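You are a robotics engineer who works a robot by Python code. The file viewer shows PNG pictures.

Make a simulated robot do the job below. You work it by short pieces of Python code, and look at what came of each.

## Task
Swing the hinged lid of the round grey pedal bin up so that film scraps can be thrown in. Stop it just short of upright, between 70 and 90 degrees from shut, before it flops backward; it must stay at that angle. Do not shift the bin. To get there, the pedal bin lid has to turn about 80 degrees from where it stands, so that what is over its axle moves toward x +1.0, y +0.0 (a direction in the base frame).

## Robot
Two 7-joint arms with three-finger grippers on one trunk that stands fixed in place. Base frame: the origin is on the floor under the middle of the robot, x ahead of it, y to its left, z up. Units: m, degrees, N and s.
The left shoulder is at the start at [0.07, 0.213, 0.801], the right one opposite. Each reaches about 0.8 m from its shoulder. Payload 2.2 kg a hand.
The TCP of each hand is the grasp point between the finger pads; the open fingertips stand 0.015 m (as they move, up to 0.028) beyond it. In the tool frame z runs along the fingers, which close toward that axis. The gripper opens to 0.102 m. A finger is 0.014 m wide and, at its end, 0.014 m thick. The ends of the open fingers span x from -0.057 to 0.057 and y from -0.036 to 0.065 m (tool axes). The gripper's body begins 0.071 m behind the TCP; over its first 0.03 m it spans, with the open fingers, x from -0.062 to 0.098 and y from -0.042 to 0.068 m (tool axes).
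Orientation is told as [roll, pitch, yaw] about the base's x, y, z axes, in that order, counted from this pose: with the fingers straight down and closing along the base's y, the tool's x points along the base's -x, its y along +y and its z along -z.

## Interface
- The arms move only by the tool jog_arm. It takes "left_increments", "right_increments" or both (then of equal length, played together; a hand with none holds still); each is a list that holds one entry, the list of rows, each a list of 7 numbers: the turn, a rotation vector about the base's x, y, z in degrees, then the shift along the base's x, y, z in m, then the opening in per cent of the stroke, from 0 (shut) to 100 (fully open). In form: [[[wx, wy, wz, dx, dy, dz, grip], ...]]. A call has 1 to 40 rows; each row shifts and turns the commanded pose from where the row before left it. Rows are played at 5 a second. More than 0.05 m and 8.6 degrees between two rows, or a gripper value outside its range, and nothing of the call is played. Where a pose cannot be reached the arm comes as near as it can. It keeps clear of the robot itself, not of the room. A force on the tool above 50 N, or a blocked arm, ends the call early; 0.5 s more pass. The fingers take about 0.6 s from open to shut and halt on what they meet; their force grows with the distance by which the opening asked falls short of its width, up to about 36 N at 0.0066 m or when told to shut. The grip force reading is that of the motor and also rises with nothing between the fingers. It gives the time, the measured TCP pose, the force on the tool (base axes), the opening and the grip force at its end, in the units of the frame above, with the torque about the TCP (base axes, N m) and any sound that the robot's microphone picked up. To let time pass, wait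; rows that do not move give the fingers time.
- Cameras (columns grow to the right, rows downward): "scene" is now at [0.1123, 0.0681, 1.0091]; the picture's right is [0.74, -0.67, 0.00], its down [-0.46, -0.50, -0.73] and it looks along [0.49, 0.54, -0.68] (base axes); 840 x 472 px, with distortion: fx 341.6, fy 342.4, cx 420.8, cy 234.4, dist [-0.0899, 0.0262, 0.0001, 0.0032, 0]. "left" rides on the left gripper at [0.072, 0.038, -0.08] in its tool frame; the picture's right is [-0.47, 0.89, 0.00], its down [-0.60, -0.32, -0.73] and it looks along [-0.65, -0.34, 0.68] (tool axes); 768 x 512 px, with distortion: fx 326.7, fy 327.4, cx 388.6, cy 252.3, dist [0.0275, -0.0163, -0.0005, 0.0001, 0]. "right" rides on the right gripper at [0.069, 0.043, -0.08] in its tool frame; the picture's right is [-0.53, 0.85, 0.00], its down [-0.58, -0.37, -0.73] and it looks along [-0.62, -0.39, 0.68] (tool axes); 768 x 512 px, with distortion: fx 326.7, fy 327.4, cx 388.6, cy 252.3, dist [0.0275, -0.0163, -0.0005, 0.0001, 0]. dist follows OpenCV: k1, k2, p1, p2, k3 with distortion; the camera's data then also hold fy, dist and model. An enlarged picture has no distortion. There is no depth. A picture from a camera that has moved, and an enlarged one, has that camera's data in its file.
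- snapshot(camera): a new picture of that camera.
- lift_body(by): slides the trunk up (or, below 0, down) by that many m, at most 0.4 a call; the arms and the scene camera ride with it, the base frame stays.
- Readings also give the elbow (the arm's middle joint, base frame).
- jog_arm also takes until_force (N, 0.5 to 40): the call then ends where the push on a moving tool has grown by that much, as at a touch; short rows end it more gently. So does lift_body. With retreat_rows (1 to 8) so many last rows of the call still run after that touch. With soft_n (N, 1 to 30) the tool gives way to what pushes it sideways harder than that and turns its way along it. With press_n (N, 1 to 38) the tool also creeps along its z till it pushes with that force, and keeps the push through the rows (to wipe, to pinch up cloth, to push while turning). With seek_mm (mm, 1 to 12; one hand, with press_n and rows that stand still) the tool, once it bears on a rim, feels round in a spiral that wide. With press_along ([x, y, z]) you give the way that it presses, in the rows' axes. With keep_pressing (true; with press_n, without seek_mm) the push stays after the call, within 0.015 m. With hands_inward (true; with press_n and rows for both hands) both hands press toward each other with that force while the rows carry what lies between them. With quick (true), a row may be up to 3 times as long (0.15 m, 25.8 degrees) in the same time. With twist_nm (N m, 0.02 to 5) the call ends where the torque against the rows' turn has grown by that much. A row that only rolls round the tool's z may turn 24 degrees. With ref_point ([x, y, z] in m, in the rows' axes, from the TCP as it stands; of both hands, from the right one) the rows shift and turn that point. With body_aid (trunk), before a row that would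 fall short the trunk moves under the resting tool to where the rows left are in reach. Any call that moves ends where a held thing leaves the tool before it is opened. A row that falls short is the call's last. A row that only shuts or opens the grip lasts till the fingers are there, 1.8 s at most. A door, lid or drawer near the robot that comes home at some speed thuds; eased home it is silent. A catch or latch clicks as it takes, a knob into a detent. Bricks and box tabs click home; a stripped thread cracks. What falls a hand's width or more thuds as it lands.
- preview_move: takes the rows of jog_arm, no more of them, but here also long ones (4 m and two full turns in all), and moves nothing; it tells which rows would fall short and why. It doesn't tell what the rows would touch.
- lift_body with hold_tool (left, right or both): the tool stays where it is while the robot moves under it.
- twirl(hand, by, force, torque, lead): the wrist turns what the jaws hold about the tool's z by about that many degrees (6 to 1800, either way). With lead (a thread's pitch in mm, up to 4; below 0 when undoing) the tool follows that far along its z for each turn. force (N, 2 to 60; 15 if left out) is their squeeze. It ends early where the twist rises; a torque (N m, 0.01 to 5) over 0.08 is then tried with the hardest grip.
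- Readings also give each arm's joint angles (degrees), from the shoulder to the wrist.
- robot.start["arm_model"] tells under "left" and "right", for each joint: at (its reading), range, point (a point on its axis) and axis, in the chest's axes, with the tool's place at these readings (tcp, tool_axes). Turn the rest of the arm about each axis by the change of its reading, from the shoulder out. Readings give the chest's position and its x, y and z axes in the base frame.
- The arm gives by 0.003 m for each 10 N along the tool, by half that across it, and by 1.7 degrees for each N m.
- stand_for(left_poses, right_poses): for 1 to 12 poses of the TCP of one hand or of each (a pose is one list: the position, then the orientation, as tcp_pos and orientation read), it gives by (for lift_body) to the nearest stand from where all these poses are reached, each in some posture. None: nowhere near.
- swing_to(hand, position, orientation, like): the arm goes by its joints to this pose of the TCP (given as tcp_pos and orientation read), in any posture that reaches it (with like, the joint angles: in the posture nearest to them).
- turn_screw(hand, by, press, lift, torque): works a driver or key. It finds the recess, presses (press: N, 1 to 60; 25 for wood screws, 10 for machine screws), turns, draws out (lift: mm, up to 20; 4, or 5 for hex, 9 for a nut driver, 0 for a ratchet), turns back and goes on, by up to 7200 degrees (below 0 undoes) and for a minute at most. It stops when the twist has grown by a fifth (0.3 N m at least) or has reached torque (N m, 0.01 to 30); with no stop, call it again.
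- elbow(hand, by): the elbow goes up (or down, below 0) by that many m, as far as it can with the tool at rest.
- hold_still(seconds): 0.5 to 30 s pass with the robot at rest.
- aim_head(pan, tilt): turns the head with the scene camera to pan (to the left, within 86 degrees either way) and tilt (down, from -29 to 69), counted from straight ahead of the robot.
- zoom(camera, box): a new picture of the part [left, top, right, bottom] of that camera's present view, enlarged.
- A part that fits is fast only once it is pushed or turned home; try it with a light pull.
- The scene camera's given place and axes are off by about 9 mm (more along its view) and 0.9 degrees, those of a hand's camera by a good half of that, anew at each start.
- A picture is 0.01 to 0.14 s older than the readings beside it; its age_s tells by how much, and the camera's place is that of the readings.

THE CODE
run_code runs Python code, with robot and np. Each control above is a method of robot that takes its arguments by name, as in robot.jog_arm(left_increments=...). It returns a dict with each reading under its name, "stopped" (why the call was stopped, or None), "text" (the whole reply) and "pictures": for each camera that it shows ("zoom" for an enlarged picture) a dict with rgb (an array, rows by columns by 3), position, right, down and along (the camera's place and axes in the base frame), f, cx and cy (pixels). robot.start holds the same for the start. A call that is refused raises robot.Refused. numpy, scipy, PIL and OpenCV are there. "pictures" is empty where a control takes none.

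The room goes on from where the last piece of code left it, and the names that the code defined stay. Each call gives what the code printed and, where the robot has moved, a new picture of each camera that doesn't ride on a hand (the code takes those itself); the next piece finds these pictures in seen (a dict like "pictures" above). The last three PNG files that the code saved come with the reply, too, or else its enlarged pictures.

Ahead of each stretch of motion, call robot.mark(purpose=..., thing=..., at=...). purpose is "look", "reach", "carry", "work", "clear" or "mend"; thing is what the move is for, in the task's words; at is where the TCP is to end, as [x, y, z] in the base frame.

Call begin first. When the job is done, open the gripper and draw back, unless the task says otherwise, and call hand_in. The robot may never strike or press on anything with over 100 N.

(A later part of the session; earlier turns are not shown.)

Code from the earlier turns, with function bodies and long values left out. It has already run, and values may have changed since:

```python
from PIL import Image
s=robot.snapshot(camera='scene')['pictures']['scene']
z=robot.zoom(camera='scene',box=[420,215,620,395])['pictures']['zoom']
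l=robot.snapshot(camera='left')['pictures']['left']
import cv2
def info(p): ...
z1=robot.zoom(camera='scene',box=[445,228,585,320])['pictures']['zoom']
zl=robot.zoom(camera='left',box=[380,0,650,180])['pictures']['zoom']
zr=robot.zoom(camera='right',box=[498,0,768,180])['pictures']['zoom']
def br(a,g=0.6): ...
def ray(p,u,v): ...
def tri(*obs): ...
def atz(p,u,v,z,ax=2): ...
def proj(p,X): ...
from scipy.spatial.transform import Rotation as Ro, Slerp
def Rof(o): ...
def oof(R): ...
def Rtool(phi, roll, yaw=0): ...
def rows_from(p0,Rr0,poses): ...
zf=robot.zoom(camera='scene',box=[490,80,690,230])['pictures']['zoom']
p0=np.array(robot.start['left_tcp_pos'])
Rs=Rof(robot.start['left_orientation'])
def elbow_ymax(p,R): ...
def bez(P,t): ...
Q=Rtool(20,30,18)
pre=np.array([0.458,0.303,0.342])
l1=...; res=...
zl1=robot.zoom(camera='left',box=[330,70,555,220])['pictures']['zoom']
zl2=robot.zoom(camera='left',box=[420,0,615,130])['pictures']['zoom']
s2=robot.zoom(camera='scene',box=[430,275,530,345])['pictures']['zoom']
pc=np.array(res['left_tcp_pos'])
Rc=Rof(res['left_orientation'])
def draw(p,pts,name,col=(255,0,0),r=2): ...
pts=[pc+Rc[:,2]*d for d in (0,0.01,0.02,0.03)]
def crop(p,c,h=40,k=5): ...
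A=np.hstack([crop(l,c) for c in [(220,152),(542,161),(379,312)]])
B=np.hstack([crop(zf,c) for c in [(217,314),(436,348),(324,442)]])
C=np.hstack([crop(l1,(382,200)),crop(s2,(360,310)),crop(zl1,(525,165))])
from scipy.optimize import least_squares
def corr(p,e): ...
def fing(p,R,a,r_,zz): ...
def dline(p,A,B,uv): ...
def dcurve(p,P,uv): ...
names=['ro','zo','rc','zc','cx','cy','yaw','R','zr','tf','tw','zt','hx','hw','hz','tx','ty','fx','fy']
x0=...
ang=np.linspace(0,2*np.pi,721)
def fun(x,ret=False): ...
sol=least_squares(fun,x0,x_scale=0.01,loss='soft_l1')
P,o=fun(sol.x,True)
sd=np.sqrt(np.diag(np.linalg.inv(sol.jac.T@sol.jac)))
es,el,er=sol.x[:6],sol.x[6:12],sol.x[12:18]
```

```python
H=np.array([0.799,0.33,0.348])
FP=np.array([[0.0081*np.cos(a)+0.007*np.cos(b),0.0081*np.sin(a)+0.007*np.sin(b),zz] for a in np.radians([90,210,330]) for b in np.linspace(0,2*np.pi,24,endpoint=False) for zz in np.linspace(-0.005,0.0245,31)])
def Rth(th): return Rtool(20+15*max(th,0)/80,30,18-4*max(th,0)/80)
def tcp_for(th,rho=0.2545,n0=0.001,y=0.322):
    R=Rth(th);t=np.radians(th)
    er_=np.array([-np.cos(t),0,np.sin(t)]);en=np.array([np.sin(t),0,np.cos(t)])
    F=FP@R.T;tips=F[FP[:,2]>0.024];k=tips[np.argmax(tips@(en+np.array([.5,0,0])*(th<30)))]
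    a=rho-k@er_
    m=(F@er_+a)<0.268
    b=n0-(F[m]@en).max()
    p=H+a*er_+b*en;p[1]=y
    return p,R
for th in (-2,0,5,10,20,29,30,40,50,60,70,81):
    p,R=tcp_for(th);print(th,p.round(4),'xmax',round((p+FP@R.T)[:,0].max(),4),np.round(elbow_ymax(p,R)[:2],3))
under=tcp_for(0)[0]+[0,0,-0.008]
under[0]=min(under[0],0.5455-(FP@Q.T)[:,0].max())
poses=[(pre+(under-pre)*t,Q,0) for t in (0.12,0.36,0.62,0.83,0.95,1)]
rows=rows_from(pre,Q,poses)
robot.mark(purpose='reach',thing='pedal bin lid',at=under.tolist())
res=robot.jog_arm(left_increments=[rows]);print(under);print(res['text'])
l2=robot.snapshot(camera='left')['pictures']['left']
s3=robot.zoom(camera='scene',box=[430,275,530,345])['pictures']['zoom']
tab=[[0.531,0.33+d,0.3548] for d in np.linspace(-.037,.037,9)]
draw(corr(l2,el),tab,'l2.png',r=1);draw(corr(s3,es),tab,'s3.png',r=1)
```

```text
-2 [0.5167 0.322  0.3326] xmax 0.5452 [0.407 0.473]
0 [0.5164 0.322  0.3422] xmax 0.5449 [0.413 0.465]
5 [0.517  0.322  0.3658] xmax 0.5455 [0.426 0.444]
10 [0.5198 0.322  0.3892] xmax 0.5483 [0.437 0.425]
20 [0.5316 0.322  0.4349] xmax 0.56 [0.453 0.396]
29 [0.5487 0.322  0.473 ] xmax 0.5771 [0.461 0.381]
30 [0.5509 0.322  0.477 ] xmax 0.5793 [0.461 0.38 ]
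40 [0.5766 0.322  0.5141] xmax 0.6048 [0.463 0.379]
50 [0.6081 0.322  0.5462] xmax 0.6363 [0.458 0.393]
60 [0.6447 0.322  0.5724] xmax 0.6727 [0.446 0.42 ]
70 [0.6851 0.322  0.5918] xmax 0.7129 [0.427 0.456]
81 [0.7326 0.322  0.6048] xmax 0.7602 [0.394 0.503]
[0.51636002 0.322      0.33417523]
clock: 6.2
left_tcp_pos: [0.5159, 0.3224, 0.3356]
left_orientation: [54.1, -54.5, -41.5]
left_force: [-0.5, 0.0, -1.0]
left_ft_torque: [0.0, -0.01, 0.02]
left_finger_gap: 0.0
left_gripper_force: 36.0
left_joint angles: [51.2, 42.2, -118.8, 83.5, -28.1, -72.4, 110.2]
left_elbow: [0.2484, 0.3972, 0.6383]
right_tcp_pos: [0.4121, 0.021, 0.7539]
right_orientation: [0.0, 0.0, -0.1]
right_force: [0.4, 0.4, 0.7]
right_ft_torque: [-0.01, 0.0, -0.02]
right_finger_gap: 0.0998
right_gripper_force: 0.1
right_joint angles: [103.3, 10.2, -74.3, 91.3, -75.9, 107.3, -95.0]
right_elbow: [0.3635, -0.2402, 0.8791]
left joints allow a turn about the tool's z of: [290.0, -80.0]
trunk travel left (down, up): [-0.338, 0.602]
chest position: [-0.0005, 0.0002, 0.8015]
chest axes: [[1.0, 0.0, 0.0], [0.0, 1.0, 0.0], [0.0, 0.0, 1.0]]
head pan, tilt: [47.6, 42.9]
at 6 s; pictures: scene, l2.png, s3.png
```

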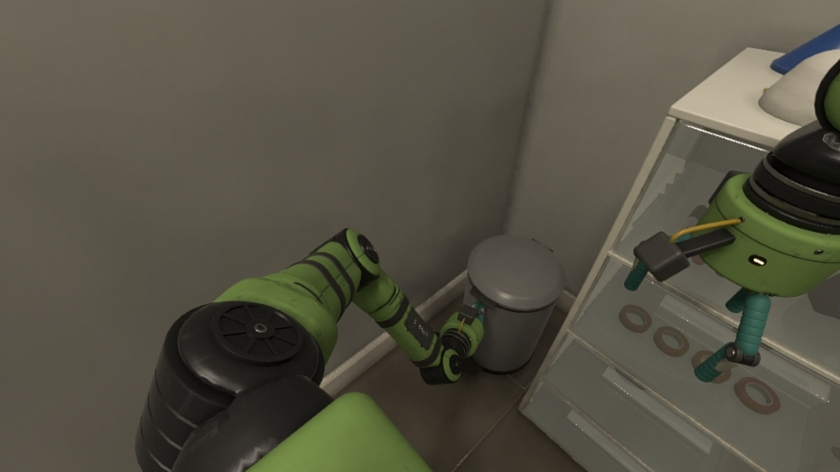

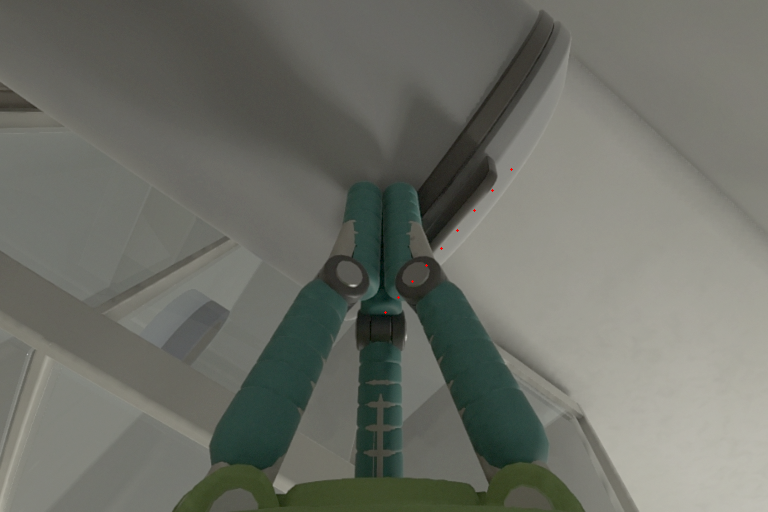

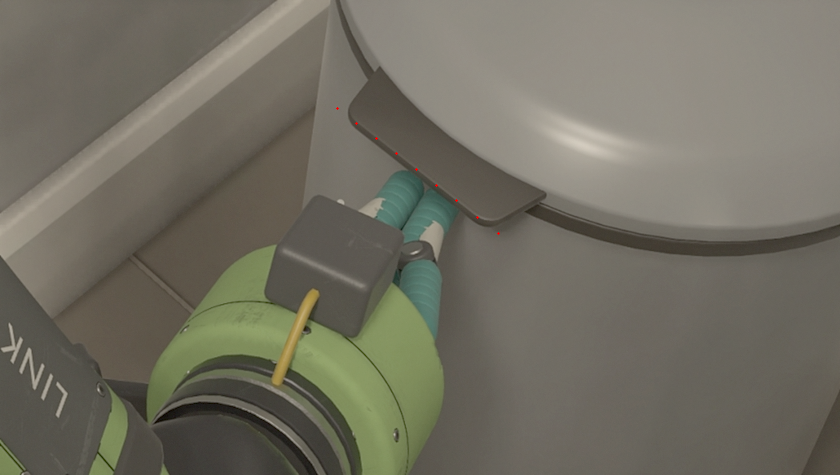

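```python
pc2=np.array(res['left_tcp_pos']);Rc2=Rof(res['left_orientation'])
zl3=robot.zoom(camera='left',box=[345,130,540,260])['pictures']['zoom']; print(info(zl3))
zl4=robot.zoom(camera='left',box=[420,0,630,140])['pictures']['zoom']; print(info(zl4))
circ=np.stack([P['cx']+P['R']*np.cos(ang[::6]),P['cy']+P['R']*np.sin(ang[::6]),0*ang[::6]+P['zr']],1)
draw(corr(zl3,el),tab,'zl3.png',r=1);draw(corr(zl4,el),circ,'zl4.png',r=1)
```

```text
{'position': [0.41, 0.3585, 0.3209], 'right': [0.1103, 0.5961, 0.7953], 'down': [-0.3566, -0.7231, 0.5915], 'along': [0.9277, -0.3488, 0.1328], 'f': 1291.8, 'cx': 172.2, 'cy': 480.9, 'age_s': 0.039}
{'position': [0.41, 0.3585, 0.3209], 'right': [0.1103, 0.5961, 0.7953], 'down': [-0.3566, -0.7231, 0.5915], 'along': [0.9277, -0.3488, 0.1328], 'f': 1208.6, 'cx': -114.9, 'cy': 921.0, 'age_s': 0.039}
at 6 s; pictures: zl3.png, zl4.png
```

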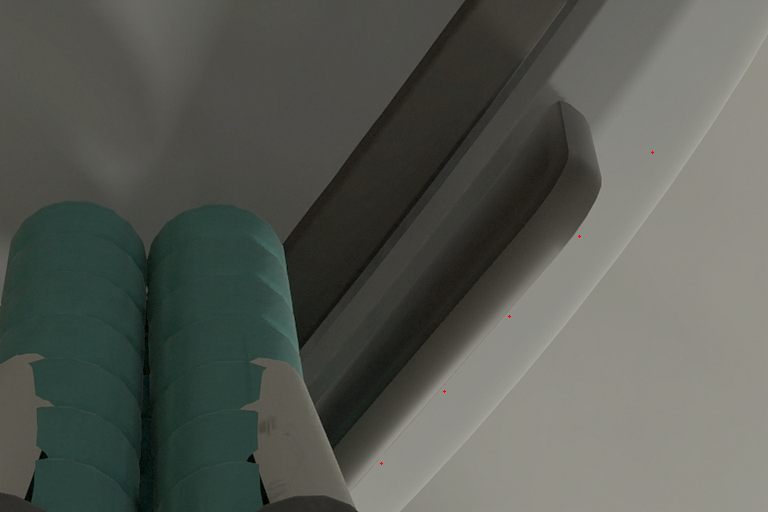

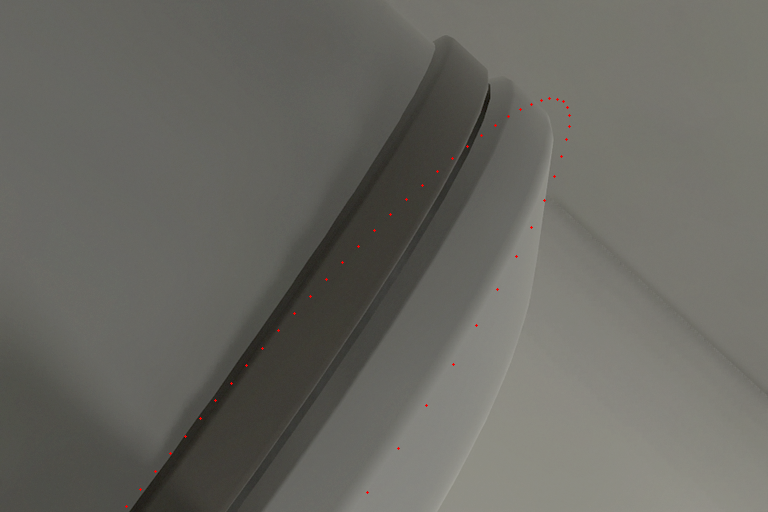

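```python
def fun2(x,ret=False):
    P,o=fun(x[:37],True);o=list(o);es,el=x[:6],x[6:12];dd=x[37:43];J=x[43:46]
    o+=list(dd/np.r_[[.0007]*3,[np.radians(.12)]*3]);e2=el+dd
    Rz=Ro.from_euler('z',P['yaw']).as_matrix();C=np.array([P['cx'],P['cy'],0]);W=lambda *a:C+Rz@np.array(a)
    def pt(p,e,X,uv,sg): o.extend((proj(corr(p,e),X)[0]-uv)/sg)
    A,B=W(-P['tf'],-P['tw'],P['zt']),W(-P['tf'],P['tw'],P['zt'])
    o.extend(np.array(dline(corr(zl3,e2),A,B,[(570,241),(352,489)]))/2)
    circ=C+np.stack([P['R']*np.cos(ang),P['R']*np.sin(ang),0*ang+P['zr']],1)
    o.extend(np.array(dcurve(corr(zl4,e2),circ,[(553,138),(500,248),(420,372),(335,490)]))/3)
    pt(zl3,e2,J,(560,101),2);pt(zl1,el,J,(520,141),2)
    pt(s3,es,fing(pc2,Rc2,90,P['rc'],P['zc']),(406,185),3)
    o.extend(np.array(dline(corr(zl3,e2),B,W(0,P['tw'],P['zt']),[(588,124),(598,165)]))/4)
    return (P,np.array(o)) if ret else np.array(o)
sol2=least_squares(fun2,np.r_[sol.x,np.zeros(6),0.556,0.366,0.351],x_scale=0.01,loss='soft_l1')
P2,o=fun2(sol2.x,True);sd=np.sqrt(np.diag(np.linalg.inv(sol2.jac.T@sol2.jac)))
for n,v,d in zip(names,sol2.x[18:],sd[18:]): print(n,round(v,4),round(d,4))
print(o.round(1),sol2.x[43:46]);print('tab front',P2['cx']-P2['tf'],'lid front',P2['cx']-P2['R'])
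```

```text
ro 0.0576 0.0007
zo 0.0136 0.0009
rc 0.0081 0.0004
zc 0.0235 0.0011
cx 0.674 0.0014
cy 0.3304 0.0013
yaw 0.003 0.0078
R 0.124 0.0007
zr 0.3556 0.0008
tf 0.1444 0.0014
tw 0.0364 0.0008
zt 0.3554 0.0006
hx 0.1254 0.0043
hw 0.0342 0.0006
hz 0.354 0.0047
tx 0.6062 0.003
ty 0.1647 0.0026
fx 0.5482 0.0052
fy 0.1414 0.0052
[-1.  -0.5 -1.3 -0.3 -0.1  0.8  0.8 -0.2  0.1  0.3  1.   1.5 -0.1 -0.3
  0.1  0.3 -0.2 -0.4  0.1  0.1 -0.1 -0.7 -1.7  0.   0.  -0.2 -1.8  0.1
 -0.2  0.  -0.9 -0.1 -0.   0.   1.3  0.   1.3 -0.1  0.1 -0.6 -0.1 -0.6
  0.1 -0.2  0.2  0.7  0.1 -0.2 -0.5  0.4 -0.1  0.   0.2  0.   0.1 -0.1
 -0.4 -0.  -0.1  0.2 -3.7 -0.1  0.1  0.4  2.8 -1.7 -0.9  1.2  0.5  0.3
  0.4 -0.7 -0.2  1.7  0.3 -0.5  0.5 -1.5  0.3 -1.2 -2.   0.2  0.9  0.4
  0.1  0.3  0.4  0.2 -1.7 -1.3 -1.5  1.6  0.4 -0.  -0.3  0.5  0.8  0.4
  0.4 -0.3  0.5  1.8  3.  -0.2  0.   0.3 -0.  -0.3  0.7  1.8 -6. ] [0.54741717 0.36680006 0.35002837]
tab front 0.5296242813513252 lid front 0.5499494594606896
at 6 s; pictures: none, as the robot has not moved
```

```python
es,el=sol2.x[:6],sol2.x[6:12]
def tcp_for(th,n0=0.001,y=0.322):
    R=Rth(th);t=np.radians(th);rho=0.2545-0.001*min(max(th,0),10)/10
    er_=np.array([-np.cos(t),0,np.sin(t)]);en=np.array([np.sin(t),0,np.cos(t)])
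    F=FP@R.T;tips=F[FP[:,2]>0.024];k=tips[np.argmax(tips@np.array([.6,0,.8]))]
    a=rho-k@er_;m=(F@er_+a)<0.268;b=n0-(F[m]@en).max()
    p=H+a*er_+b*en;p[1]=y
    return p,R
ths=[-1.2,-0.4,0.5,1.6,3,5,7.5,10,13,16,19,22,25,28,31,34,36.5,38.7,40]
poses=[(*tcp_for(t),0) for t in ths]
rows=rows_from(under,Q,poses)
print(np.array(rows)[:,3:6].round(4))
pv=robot.preview_move(left_increments=[rows]);print(pv['text'])
if 'every row' in pv['text']:
    robot.mark(purpose='work',thing='pedal bin lid',at=tcp_for(81)[0].tolist())
    res=robot.jog_arm(left_increments=[rows]);print(res['text']);cur=poses[-1]
    l3=robot.snapshot(camera='left')['pictures']['left']
    s4=robot.zoom(camera='scene',box=[420,180,620,395])['pictures']['zoom']
    def lidpts(th,Hh=H):
        Rr=Ro.from_euler('y',th,degrees=True).as_matrix()
        return (np.vstack([circ,tab])-Hh)@Rr.T+Hh
    draw(corr(l3,el),lidpts(40),'l3.png',r=1);draw(corr(s4,es),lidpts(40),'s4.png',r=1)
```

```text
[[ 0.0001  0.      0.0024]
 [-0.0001  0.      0.0037]
 [-0.      0.      0.0042]
 [ 0.0001  0.      0.0052]
 [ 0.0003  0.      0.0066]
 [ 0.0007  0.      0.0094]
 [ 0.0014  0.      0.0115]
 [ 0.0019  0.      0.0116]
 [ 0.0027  0.      0.0139]
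 [ 0.0034  0.      0.0138]
 [ 0.0041  0.      0.0135]
 [ 0.0049  0.      0.0133]
 [ 0.0056  0.      0.013 ]
 [ 0.006   0.      0.0123]
 [ 0.0066  0.      0.0118]
 [ 0.0072  0.      0.0114]
 [ 0.0064  0.      0.0092]
 [ 0.006   0.      0.0079]
 [ 0.0037  0.      0.0045]]
every row is in reach
clock: 10.3
left_tcp_pos: [0.5767, 0.3225, 0.5146]
left_orientation: [43.6, -50.2, -35.2]
left_force: [-0.1, 0.1, -1.4]
left_ft_torque: [-0.05, 0.03, -0.01]
left_finger_gap: 0.0
left_gripper_force: 35.6
left_joint angles: [79.7, 58.6, -114.7, 110.3, 0.0, -63.7, 80.6]
left_elbow: [0.2443, 0.4562, 0.7551]
right_tcp_pos: [0.4121, 0.0209, 0.7539]
right_orientation: [0.0, 0.0, -0.1]
right_force: [0.3, 0.6, -0.2]
right_ft_torque: [0.01, -0.02, -0.03]
right_finger_gap: 0.0998
right_gripper_force: 0.0
right_joint angles: [103.4, 10.2, -74.2, 91.1, -75.8, 107.4, -95.0]
right_elbow: [0.3635, -0.2402, 0.8791]
left joints allow a turn about the tool's z of: [270.0, -210.0]
trunk travel left (down, up): [-0.338, 0.602]
chest position: [0.0004, 0.0, 0.8]
chest axes: [[1.0, 0.0, 0.0], [0.0, 1.0, 0.0], [0.0, 0.0, 1.0]]
head pan, tilt: [47.6, 42.9]
at 10 s; pictures: scene, l3.png, s4.png
```

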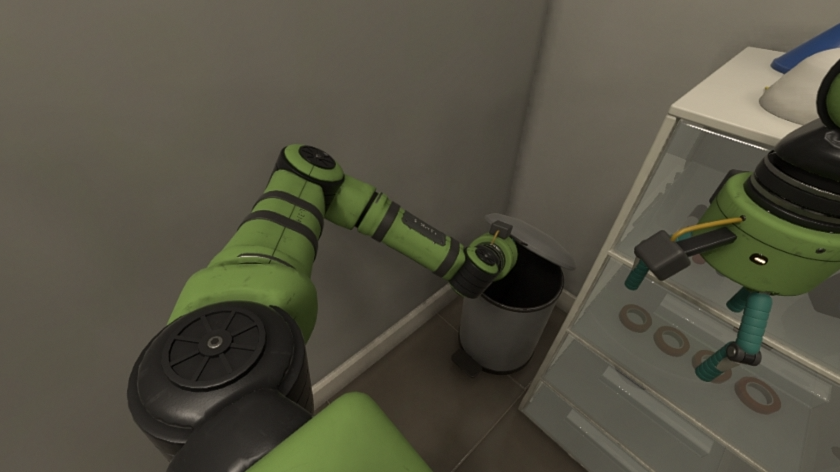

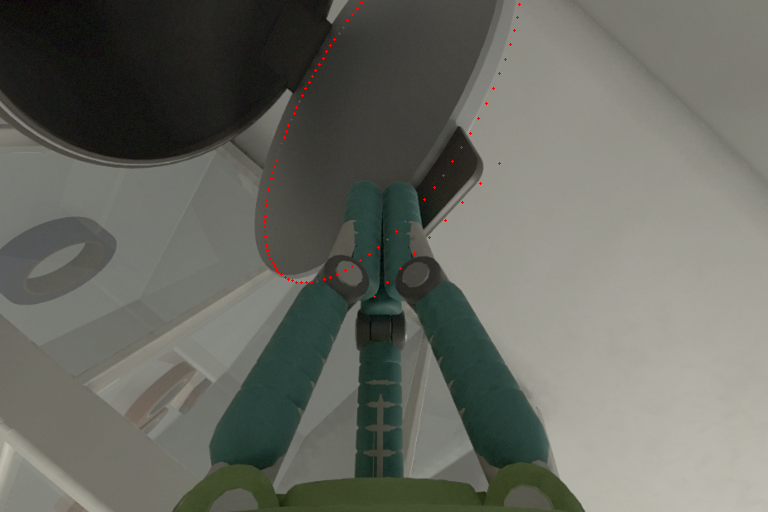

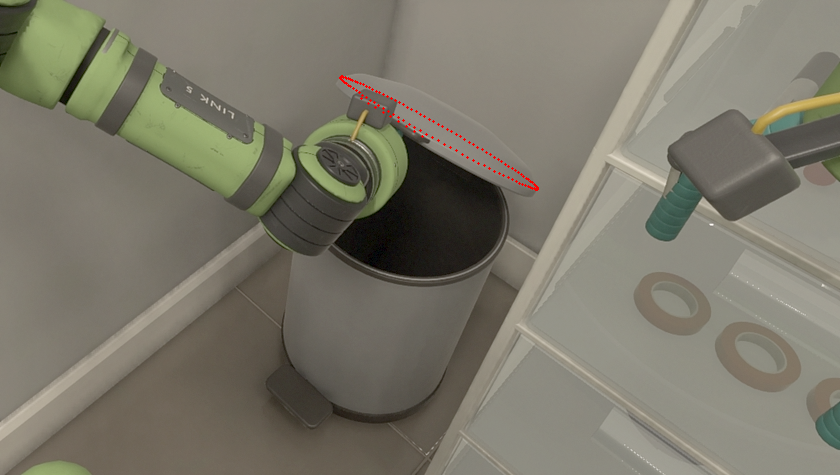

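```python
def tcp2(th):
    p,R=tcp_for(th);t=np.radians(th)
    return p-0.002*min((th-40)/15,1)*np.array([-np.cos(t),0,np.sin(t)]),R
ths=[41.3,43.5,46,49,52,55,58,61,64,67,70,72.5,74.7,76.6,78.2,79.4,80.2,80.6]
poses=[(*tcp2(t),0) for t in ths]
rows=rows_from(cur[0],cur[1],poses)
pv=robot.preview_move(left_increments=[rows]);print(pv['text'])
if 'every row' in pv['text']:
    robot.mark(purpose='work',thing='pedal bin lid',at=poses[-1][0].tolist())
    res=robot.jog_arm(left_increments=[rows]);print(res['text']);cur=poses[-1]
    l4=robot.snapshot(camera='left')['pictures']['left']
    s5=robot.zoom(camera='scene',box=[420,150,640,395])['pictures']['zoom']
    draw(corr(l4,el),lidpts(80),'l4.png',r=1);draw(corr(s5,es),lidpts(80),'s5.png',r=1)
```

```text
every row is in reach
clock: 14.3
left_tcp_pos: [0.7322, 0.3214, 0.6025]
left_orientation: [35.8, -45.2, -31.3]
left_force: [-0.2, 0.5, 0.9]
left_ft_torque: [0.02, -0.03, 0.0]
left_finger_gap: 0.0
left_gripper_force: 35.9
left_joint angles: [93.1, 40.4, -110.8, 72.3, 41.4, -43.3, 47.2]
left_elbow: [0.3141, 0.3893, 0.8058]
right_tcp_pos: [0.4119, 0.0209, 0.754]
right_orientation: [0.0, 0.0, -0.1]
right_force: [0.7, 0.7, 0.2]
right_ft_torque: [0.0, 0.02, -0.02]
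right_finger_gap: 0.0998
right_gripper_force: 0.2
right_joint angles: [103.5, 10.2, -74.2, 91.1, -75.8, 107.4, -95.0]
right_elbow: [0.3626, -0.24, 0.8784]
left joints allow a turn about the tool's z of: [240.0, -230.0]
trunk travel left (down, up): [-0.338, 0.602]
chest position: [0.0003, -0.0001, 0.7997]
chest axes: [[1.0, 0.0, 0.0002], [0.0, 1.0, 0.0002], [-0.0002, -0.0002, 1.0]]
head pan, tilt: [47.6, 42.9]
at 14 s; pictures: scene, l4.png, s5.png
```

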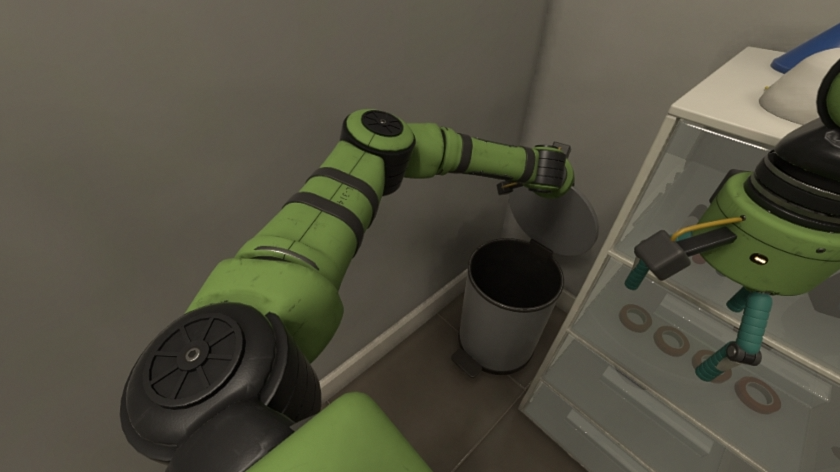

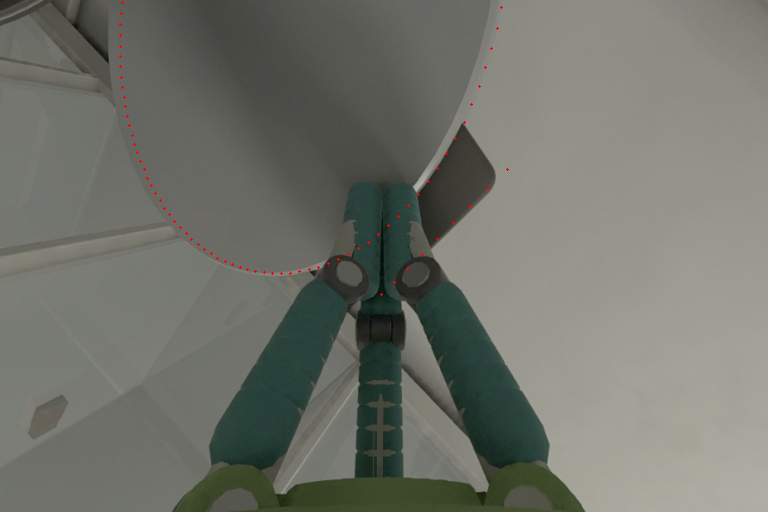

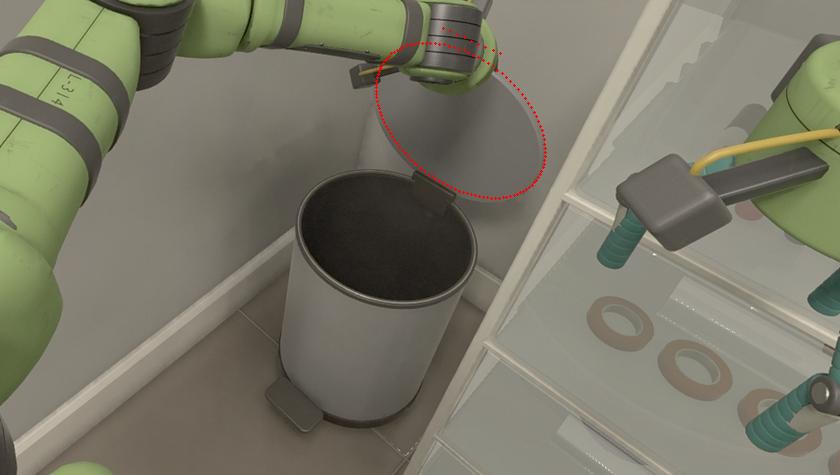

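```python
poses=[(tcp2(t)[0],cur[1],0) for t in (80,78.6,76.6,74.4,73)]
rows=rows_from(cur[0],cur[1],poses)
robot.mark(purpose='clear',thing='pedal bin lid',at=poses[-1][0].tolist())
res=robot.jog_arm(left_increments=[rows]);print(res['text']);cur=poses[-1]
l5=robot.snapshot(camera='left')['pictures']['left']
s6=robot.zoom(camera='scene',box=[420,150,640,395])['pictures']['zoom']
draw(corr(l5,el),lidpts(80),'l5.png',r=1);draw(corr(s6,es),lidpts(80),'s6.png',r=1)
```

```text
clock: 15.8
left_tcp_pos: [0.6997, 0.3228, 0.5949]
left_orientation: [35.7, -45.0, -31.1]
left_force: [0.2, -0.1, 0.2]
left_ft_torque: [-0.03, 0.02, -0.04]
left_finger_gap: 0.0
left_gripper_force: 35.3
left_joint angles: [92.7, 45.8, -111.1, 83.0, 35.2, -47.2, 53.3]
left_elbow: [0.3026, 0.4086, 0.8028]
right_tcp_pos: [0.4121, 0.0209, 0.7537]
right_orientation: [0.0, 0.0, -0.1]
right_force: [-0.4, 0.3, 0.2]
right_ft_torque: [0.03, -0.02, -0.02]
right_finger_gap: 0.0998
right_gripper_force: 0.0
right_joint angles: [103.1, 10.3, -74.5, 91.5, -76.0, 107.1, -94.9]
right_elbow: [0.3623, -0.2405, 0.8797]
left joints allow a turn about the tool's z of: [250.0, -220.0]
trunk travel left (down, up): [-0.338, 0.602]
chest position: [-0.0002, 0.0006, 0.8036]
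chest axes: [[1.0, 0.0, -0.0001], [0.0, 1.0, 0.0], [0.0001, 0.0, 1.0]]
head pan, tilt: [47.6, 42.9]
at 16 s; pictures: scene, l5.png, s6.png
```

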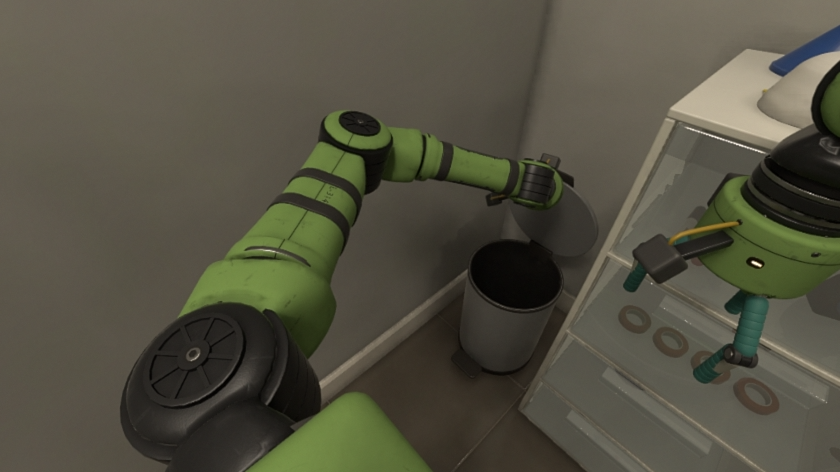

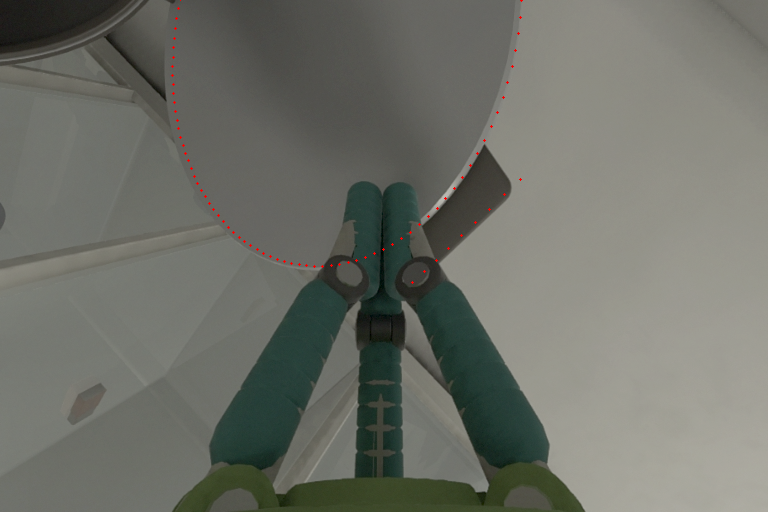

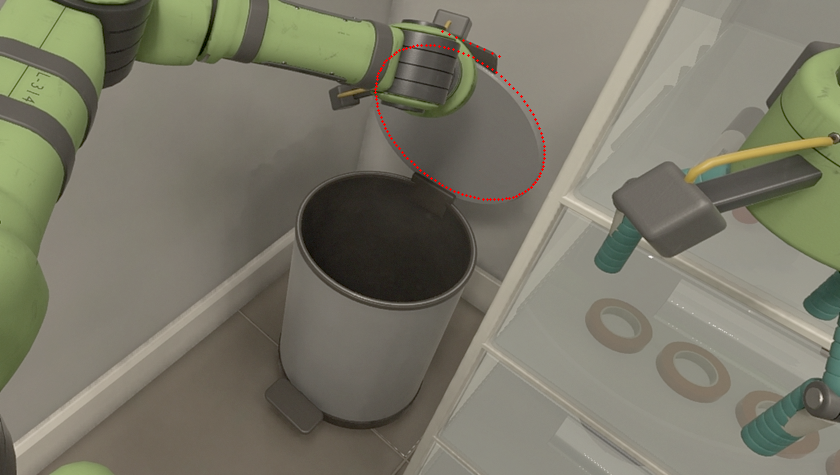

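```python
end=np.array([0.60,0.305,0.645]);Re=Rtool(52,30,14)
sl2=Slerp([0,1],Ro.from_matrix([cur[1],Re]))
N=8;poses=[]
for i in range(1,N+1):
    u=i/N;t=u*u*(3-2*u)*0.7+0.3*u
    poses.append((cur[0]+(end-cur[0])*t,sl2(t).as_matrix(),min(100,125*u)))
print([round(elbow_ymax(p,R)[0],3) for p,R,g in poses],elbow_ymax(end,Re))
rows=rows_from(cur[0],cur[1],poses)
pv=robot.preview_move(left_increments=[rows]);print(pv['text'])
if 'every row' in pv['text']:
    robot.mark(purpose='clear',thing='pedal bin lid',at=end.tolist())
    res=robot.jog_arm(left_increments=[rows]);print(res['text']);cur=poses[-1]
    l6=robot.snapshot(camera='left')['pictures']['left']
    s7=robot.zoom(camera='scene',box=[420,150,640,395])['pictures']['zoom']
    print(robot.hold_still(seconds=3)['clock'])
    l7=robot.snapshot(camera='left')['pictures']['left']
    s8=robot.zoom(camera='scene',box=[420,150,640,395])['pictures']['zoom']
    # the bin's foot and pedal as seen at the start
    zc_=corr(z,es)
    foot=[atz(zc_,*q,0) for q in [(256,305),(320,403),(370,413),(410,403),(447,362)]]+[atz(zc_,*q,0.03) for q in [(237,365),(292,419),(262,342),(315,393)]]
    draw(corr(s7,es),np.vstack([lidpts(80),foot]),'s7.png',r=1)
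    draw(corr(l7,el),lidpts(80),'l7.png',r=1);draw(corr(s8,es),np.vstack([lidpts(80),foot]),'s8.png',r=1)
    for th in (70,80,90): print(th,proj(corr(s8,es),lidpts(th)[-2]).round(0),proj(corr(l7,el),lidpts(th)[-2]).round(0))
```

```text
[np.float64(0.421), np.float64(0.427), np.float64(0.433), np.float64(0.439), np.float64(0.444), np.float64(0.448), np.float64(0.45), np.float64(0.452)] (np.float64(0.45174497486934034), np.float64(0.40707808624087866), array([0.47246072, 0.27320088, 0.8132403 ]))
every row is in reach
clock: 17.9
left_tcp_pos: [0.6013, 0.306, 0.646]
left_orientation: [21.3, -32.3, -22.2]
left_force: [0.0, 0.1, 0.2]
left_ft_torque: [0.0, -0.01, 0.02]
left_finger_gap: 0.0995
left_gripper_force: 0.1
left_joint angles: [107.5, 55.8, -110.7, 102.8, 62.7, -64.7, 39.3]
left_elbow: [0.2543, 0.4513, 0.8474]
right_tcp_pos: [0.412, 0.021, 0.754]
right_orientation: [0.0, 0.0, -0.1]
right_force: [0.2, -0.1, 0.5]
right_ft_torque: [-0.01, 0.03, -0.03]
right_finger_gap: 0.0998
right_gripper_force: 0.1
right_joint angles: [103.4, 10.2, -74.3, 91.2, -75.8, 107.3, -95.0]
right_elbow: [0.3637, -0.2416, 0.8777]
left joints allow a turn about the tool's z of: [220.0, -140.0]
trunk travel left (down, up): [-0.338, 0.602]
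chest position: [0.0002, -0.0001, 0.8003]
chest axes: [[1.0, 0.0, 0.0], [0.0, 1.0, 0.0001], [0.0, -0.0001, 1.0]]
head pan, tilt: [47.6, 42.9]
20.9
70 [[426.  54.]] [[500. 138.]]
80 [[449.  32.]] [[523. 166.]]
90 [[471.  16.]] [[534. 180.]]
at 21 s; pictures: scene, s7.png, l7.png, s8.png
```

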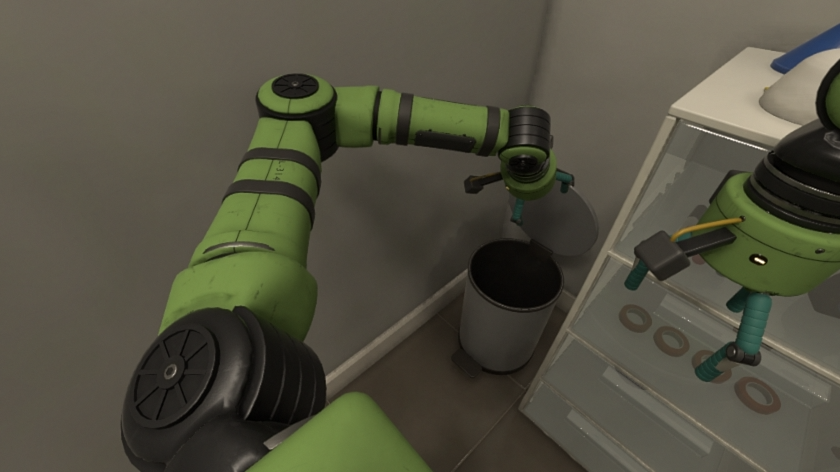

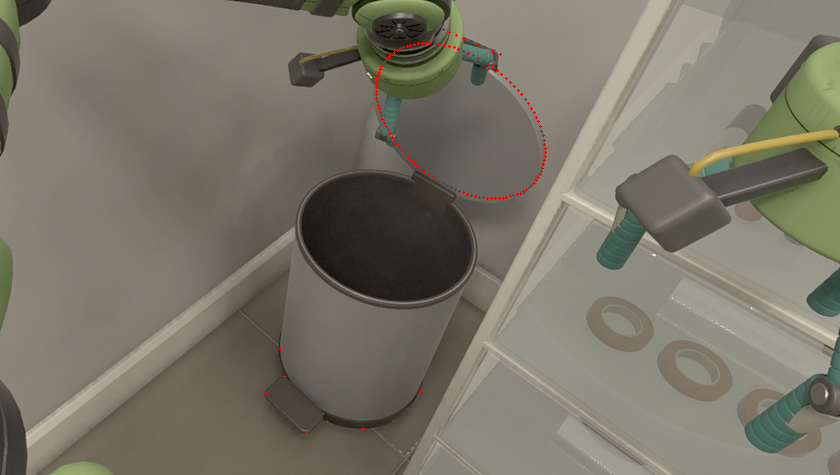

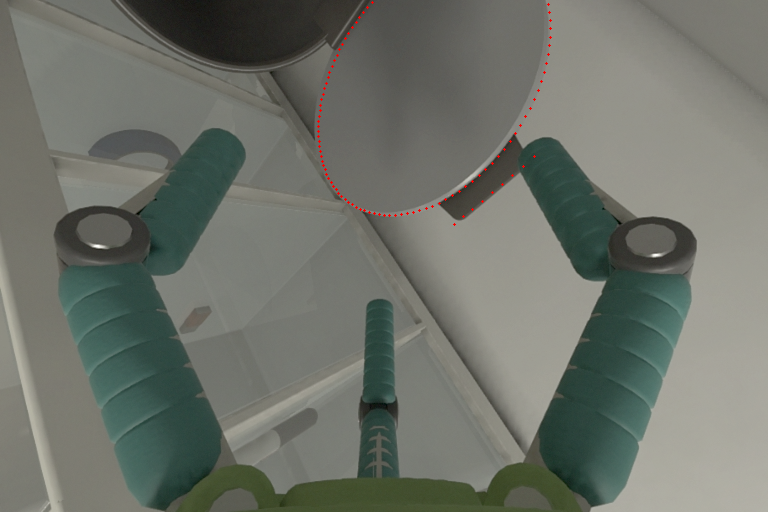

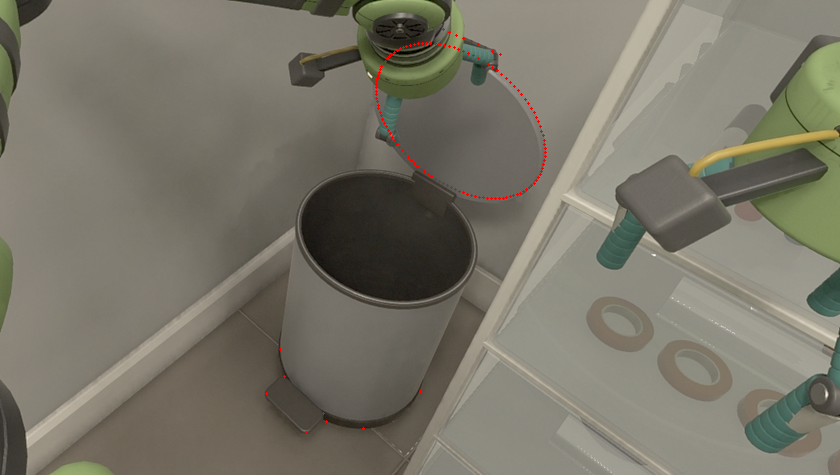

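Request:
hand_in()

```text
Handed in.
```

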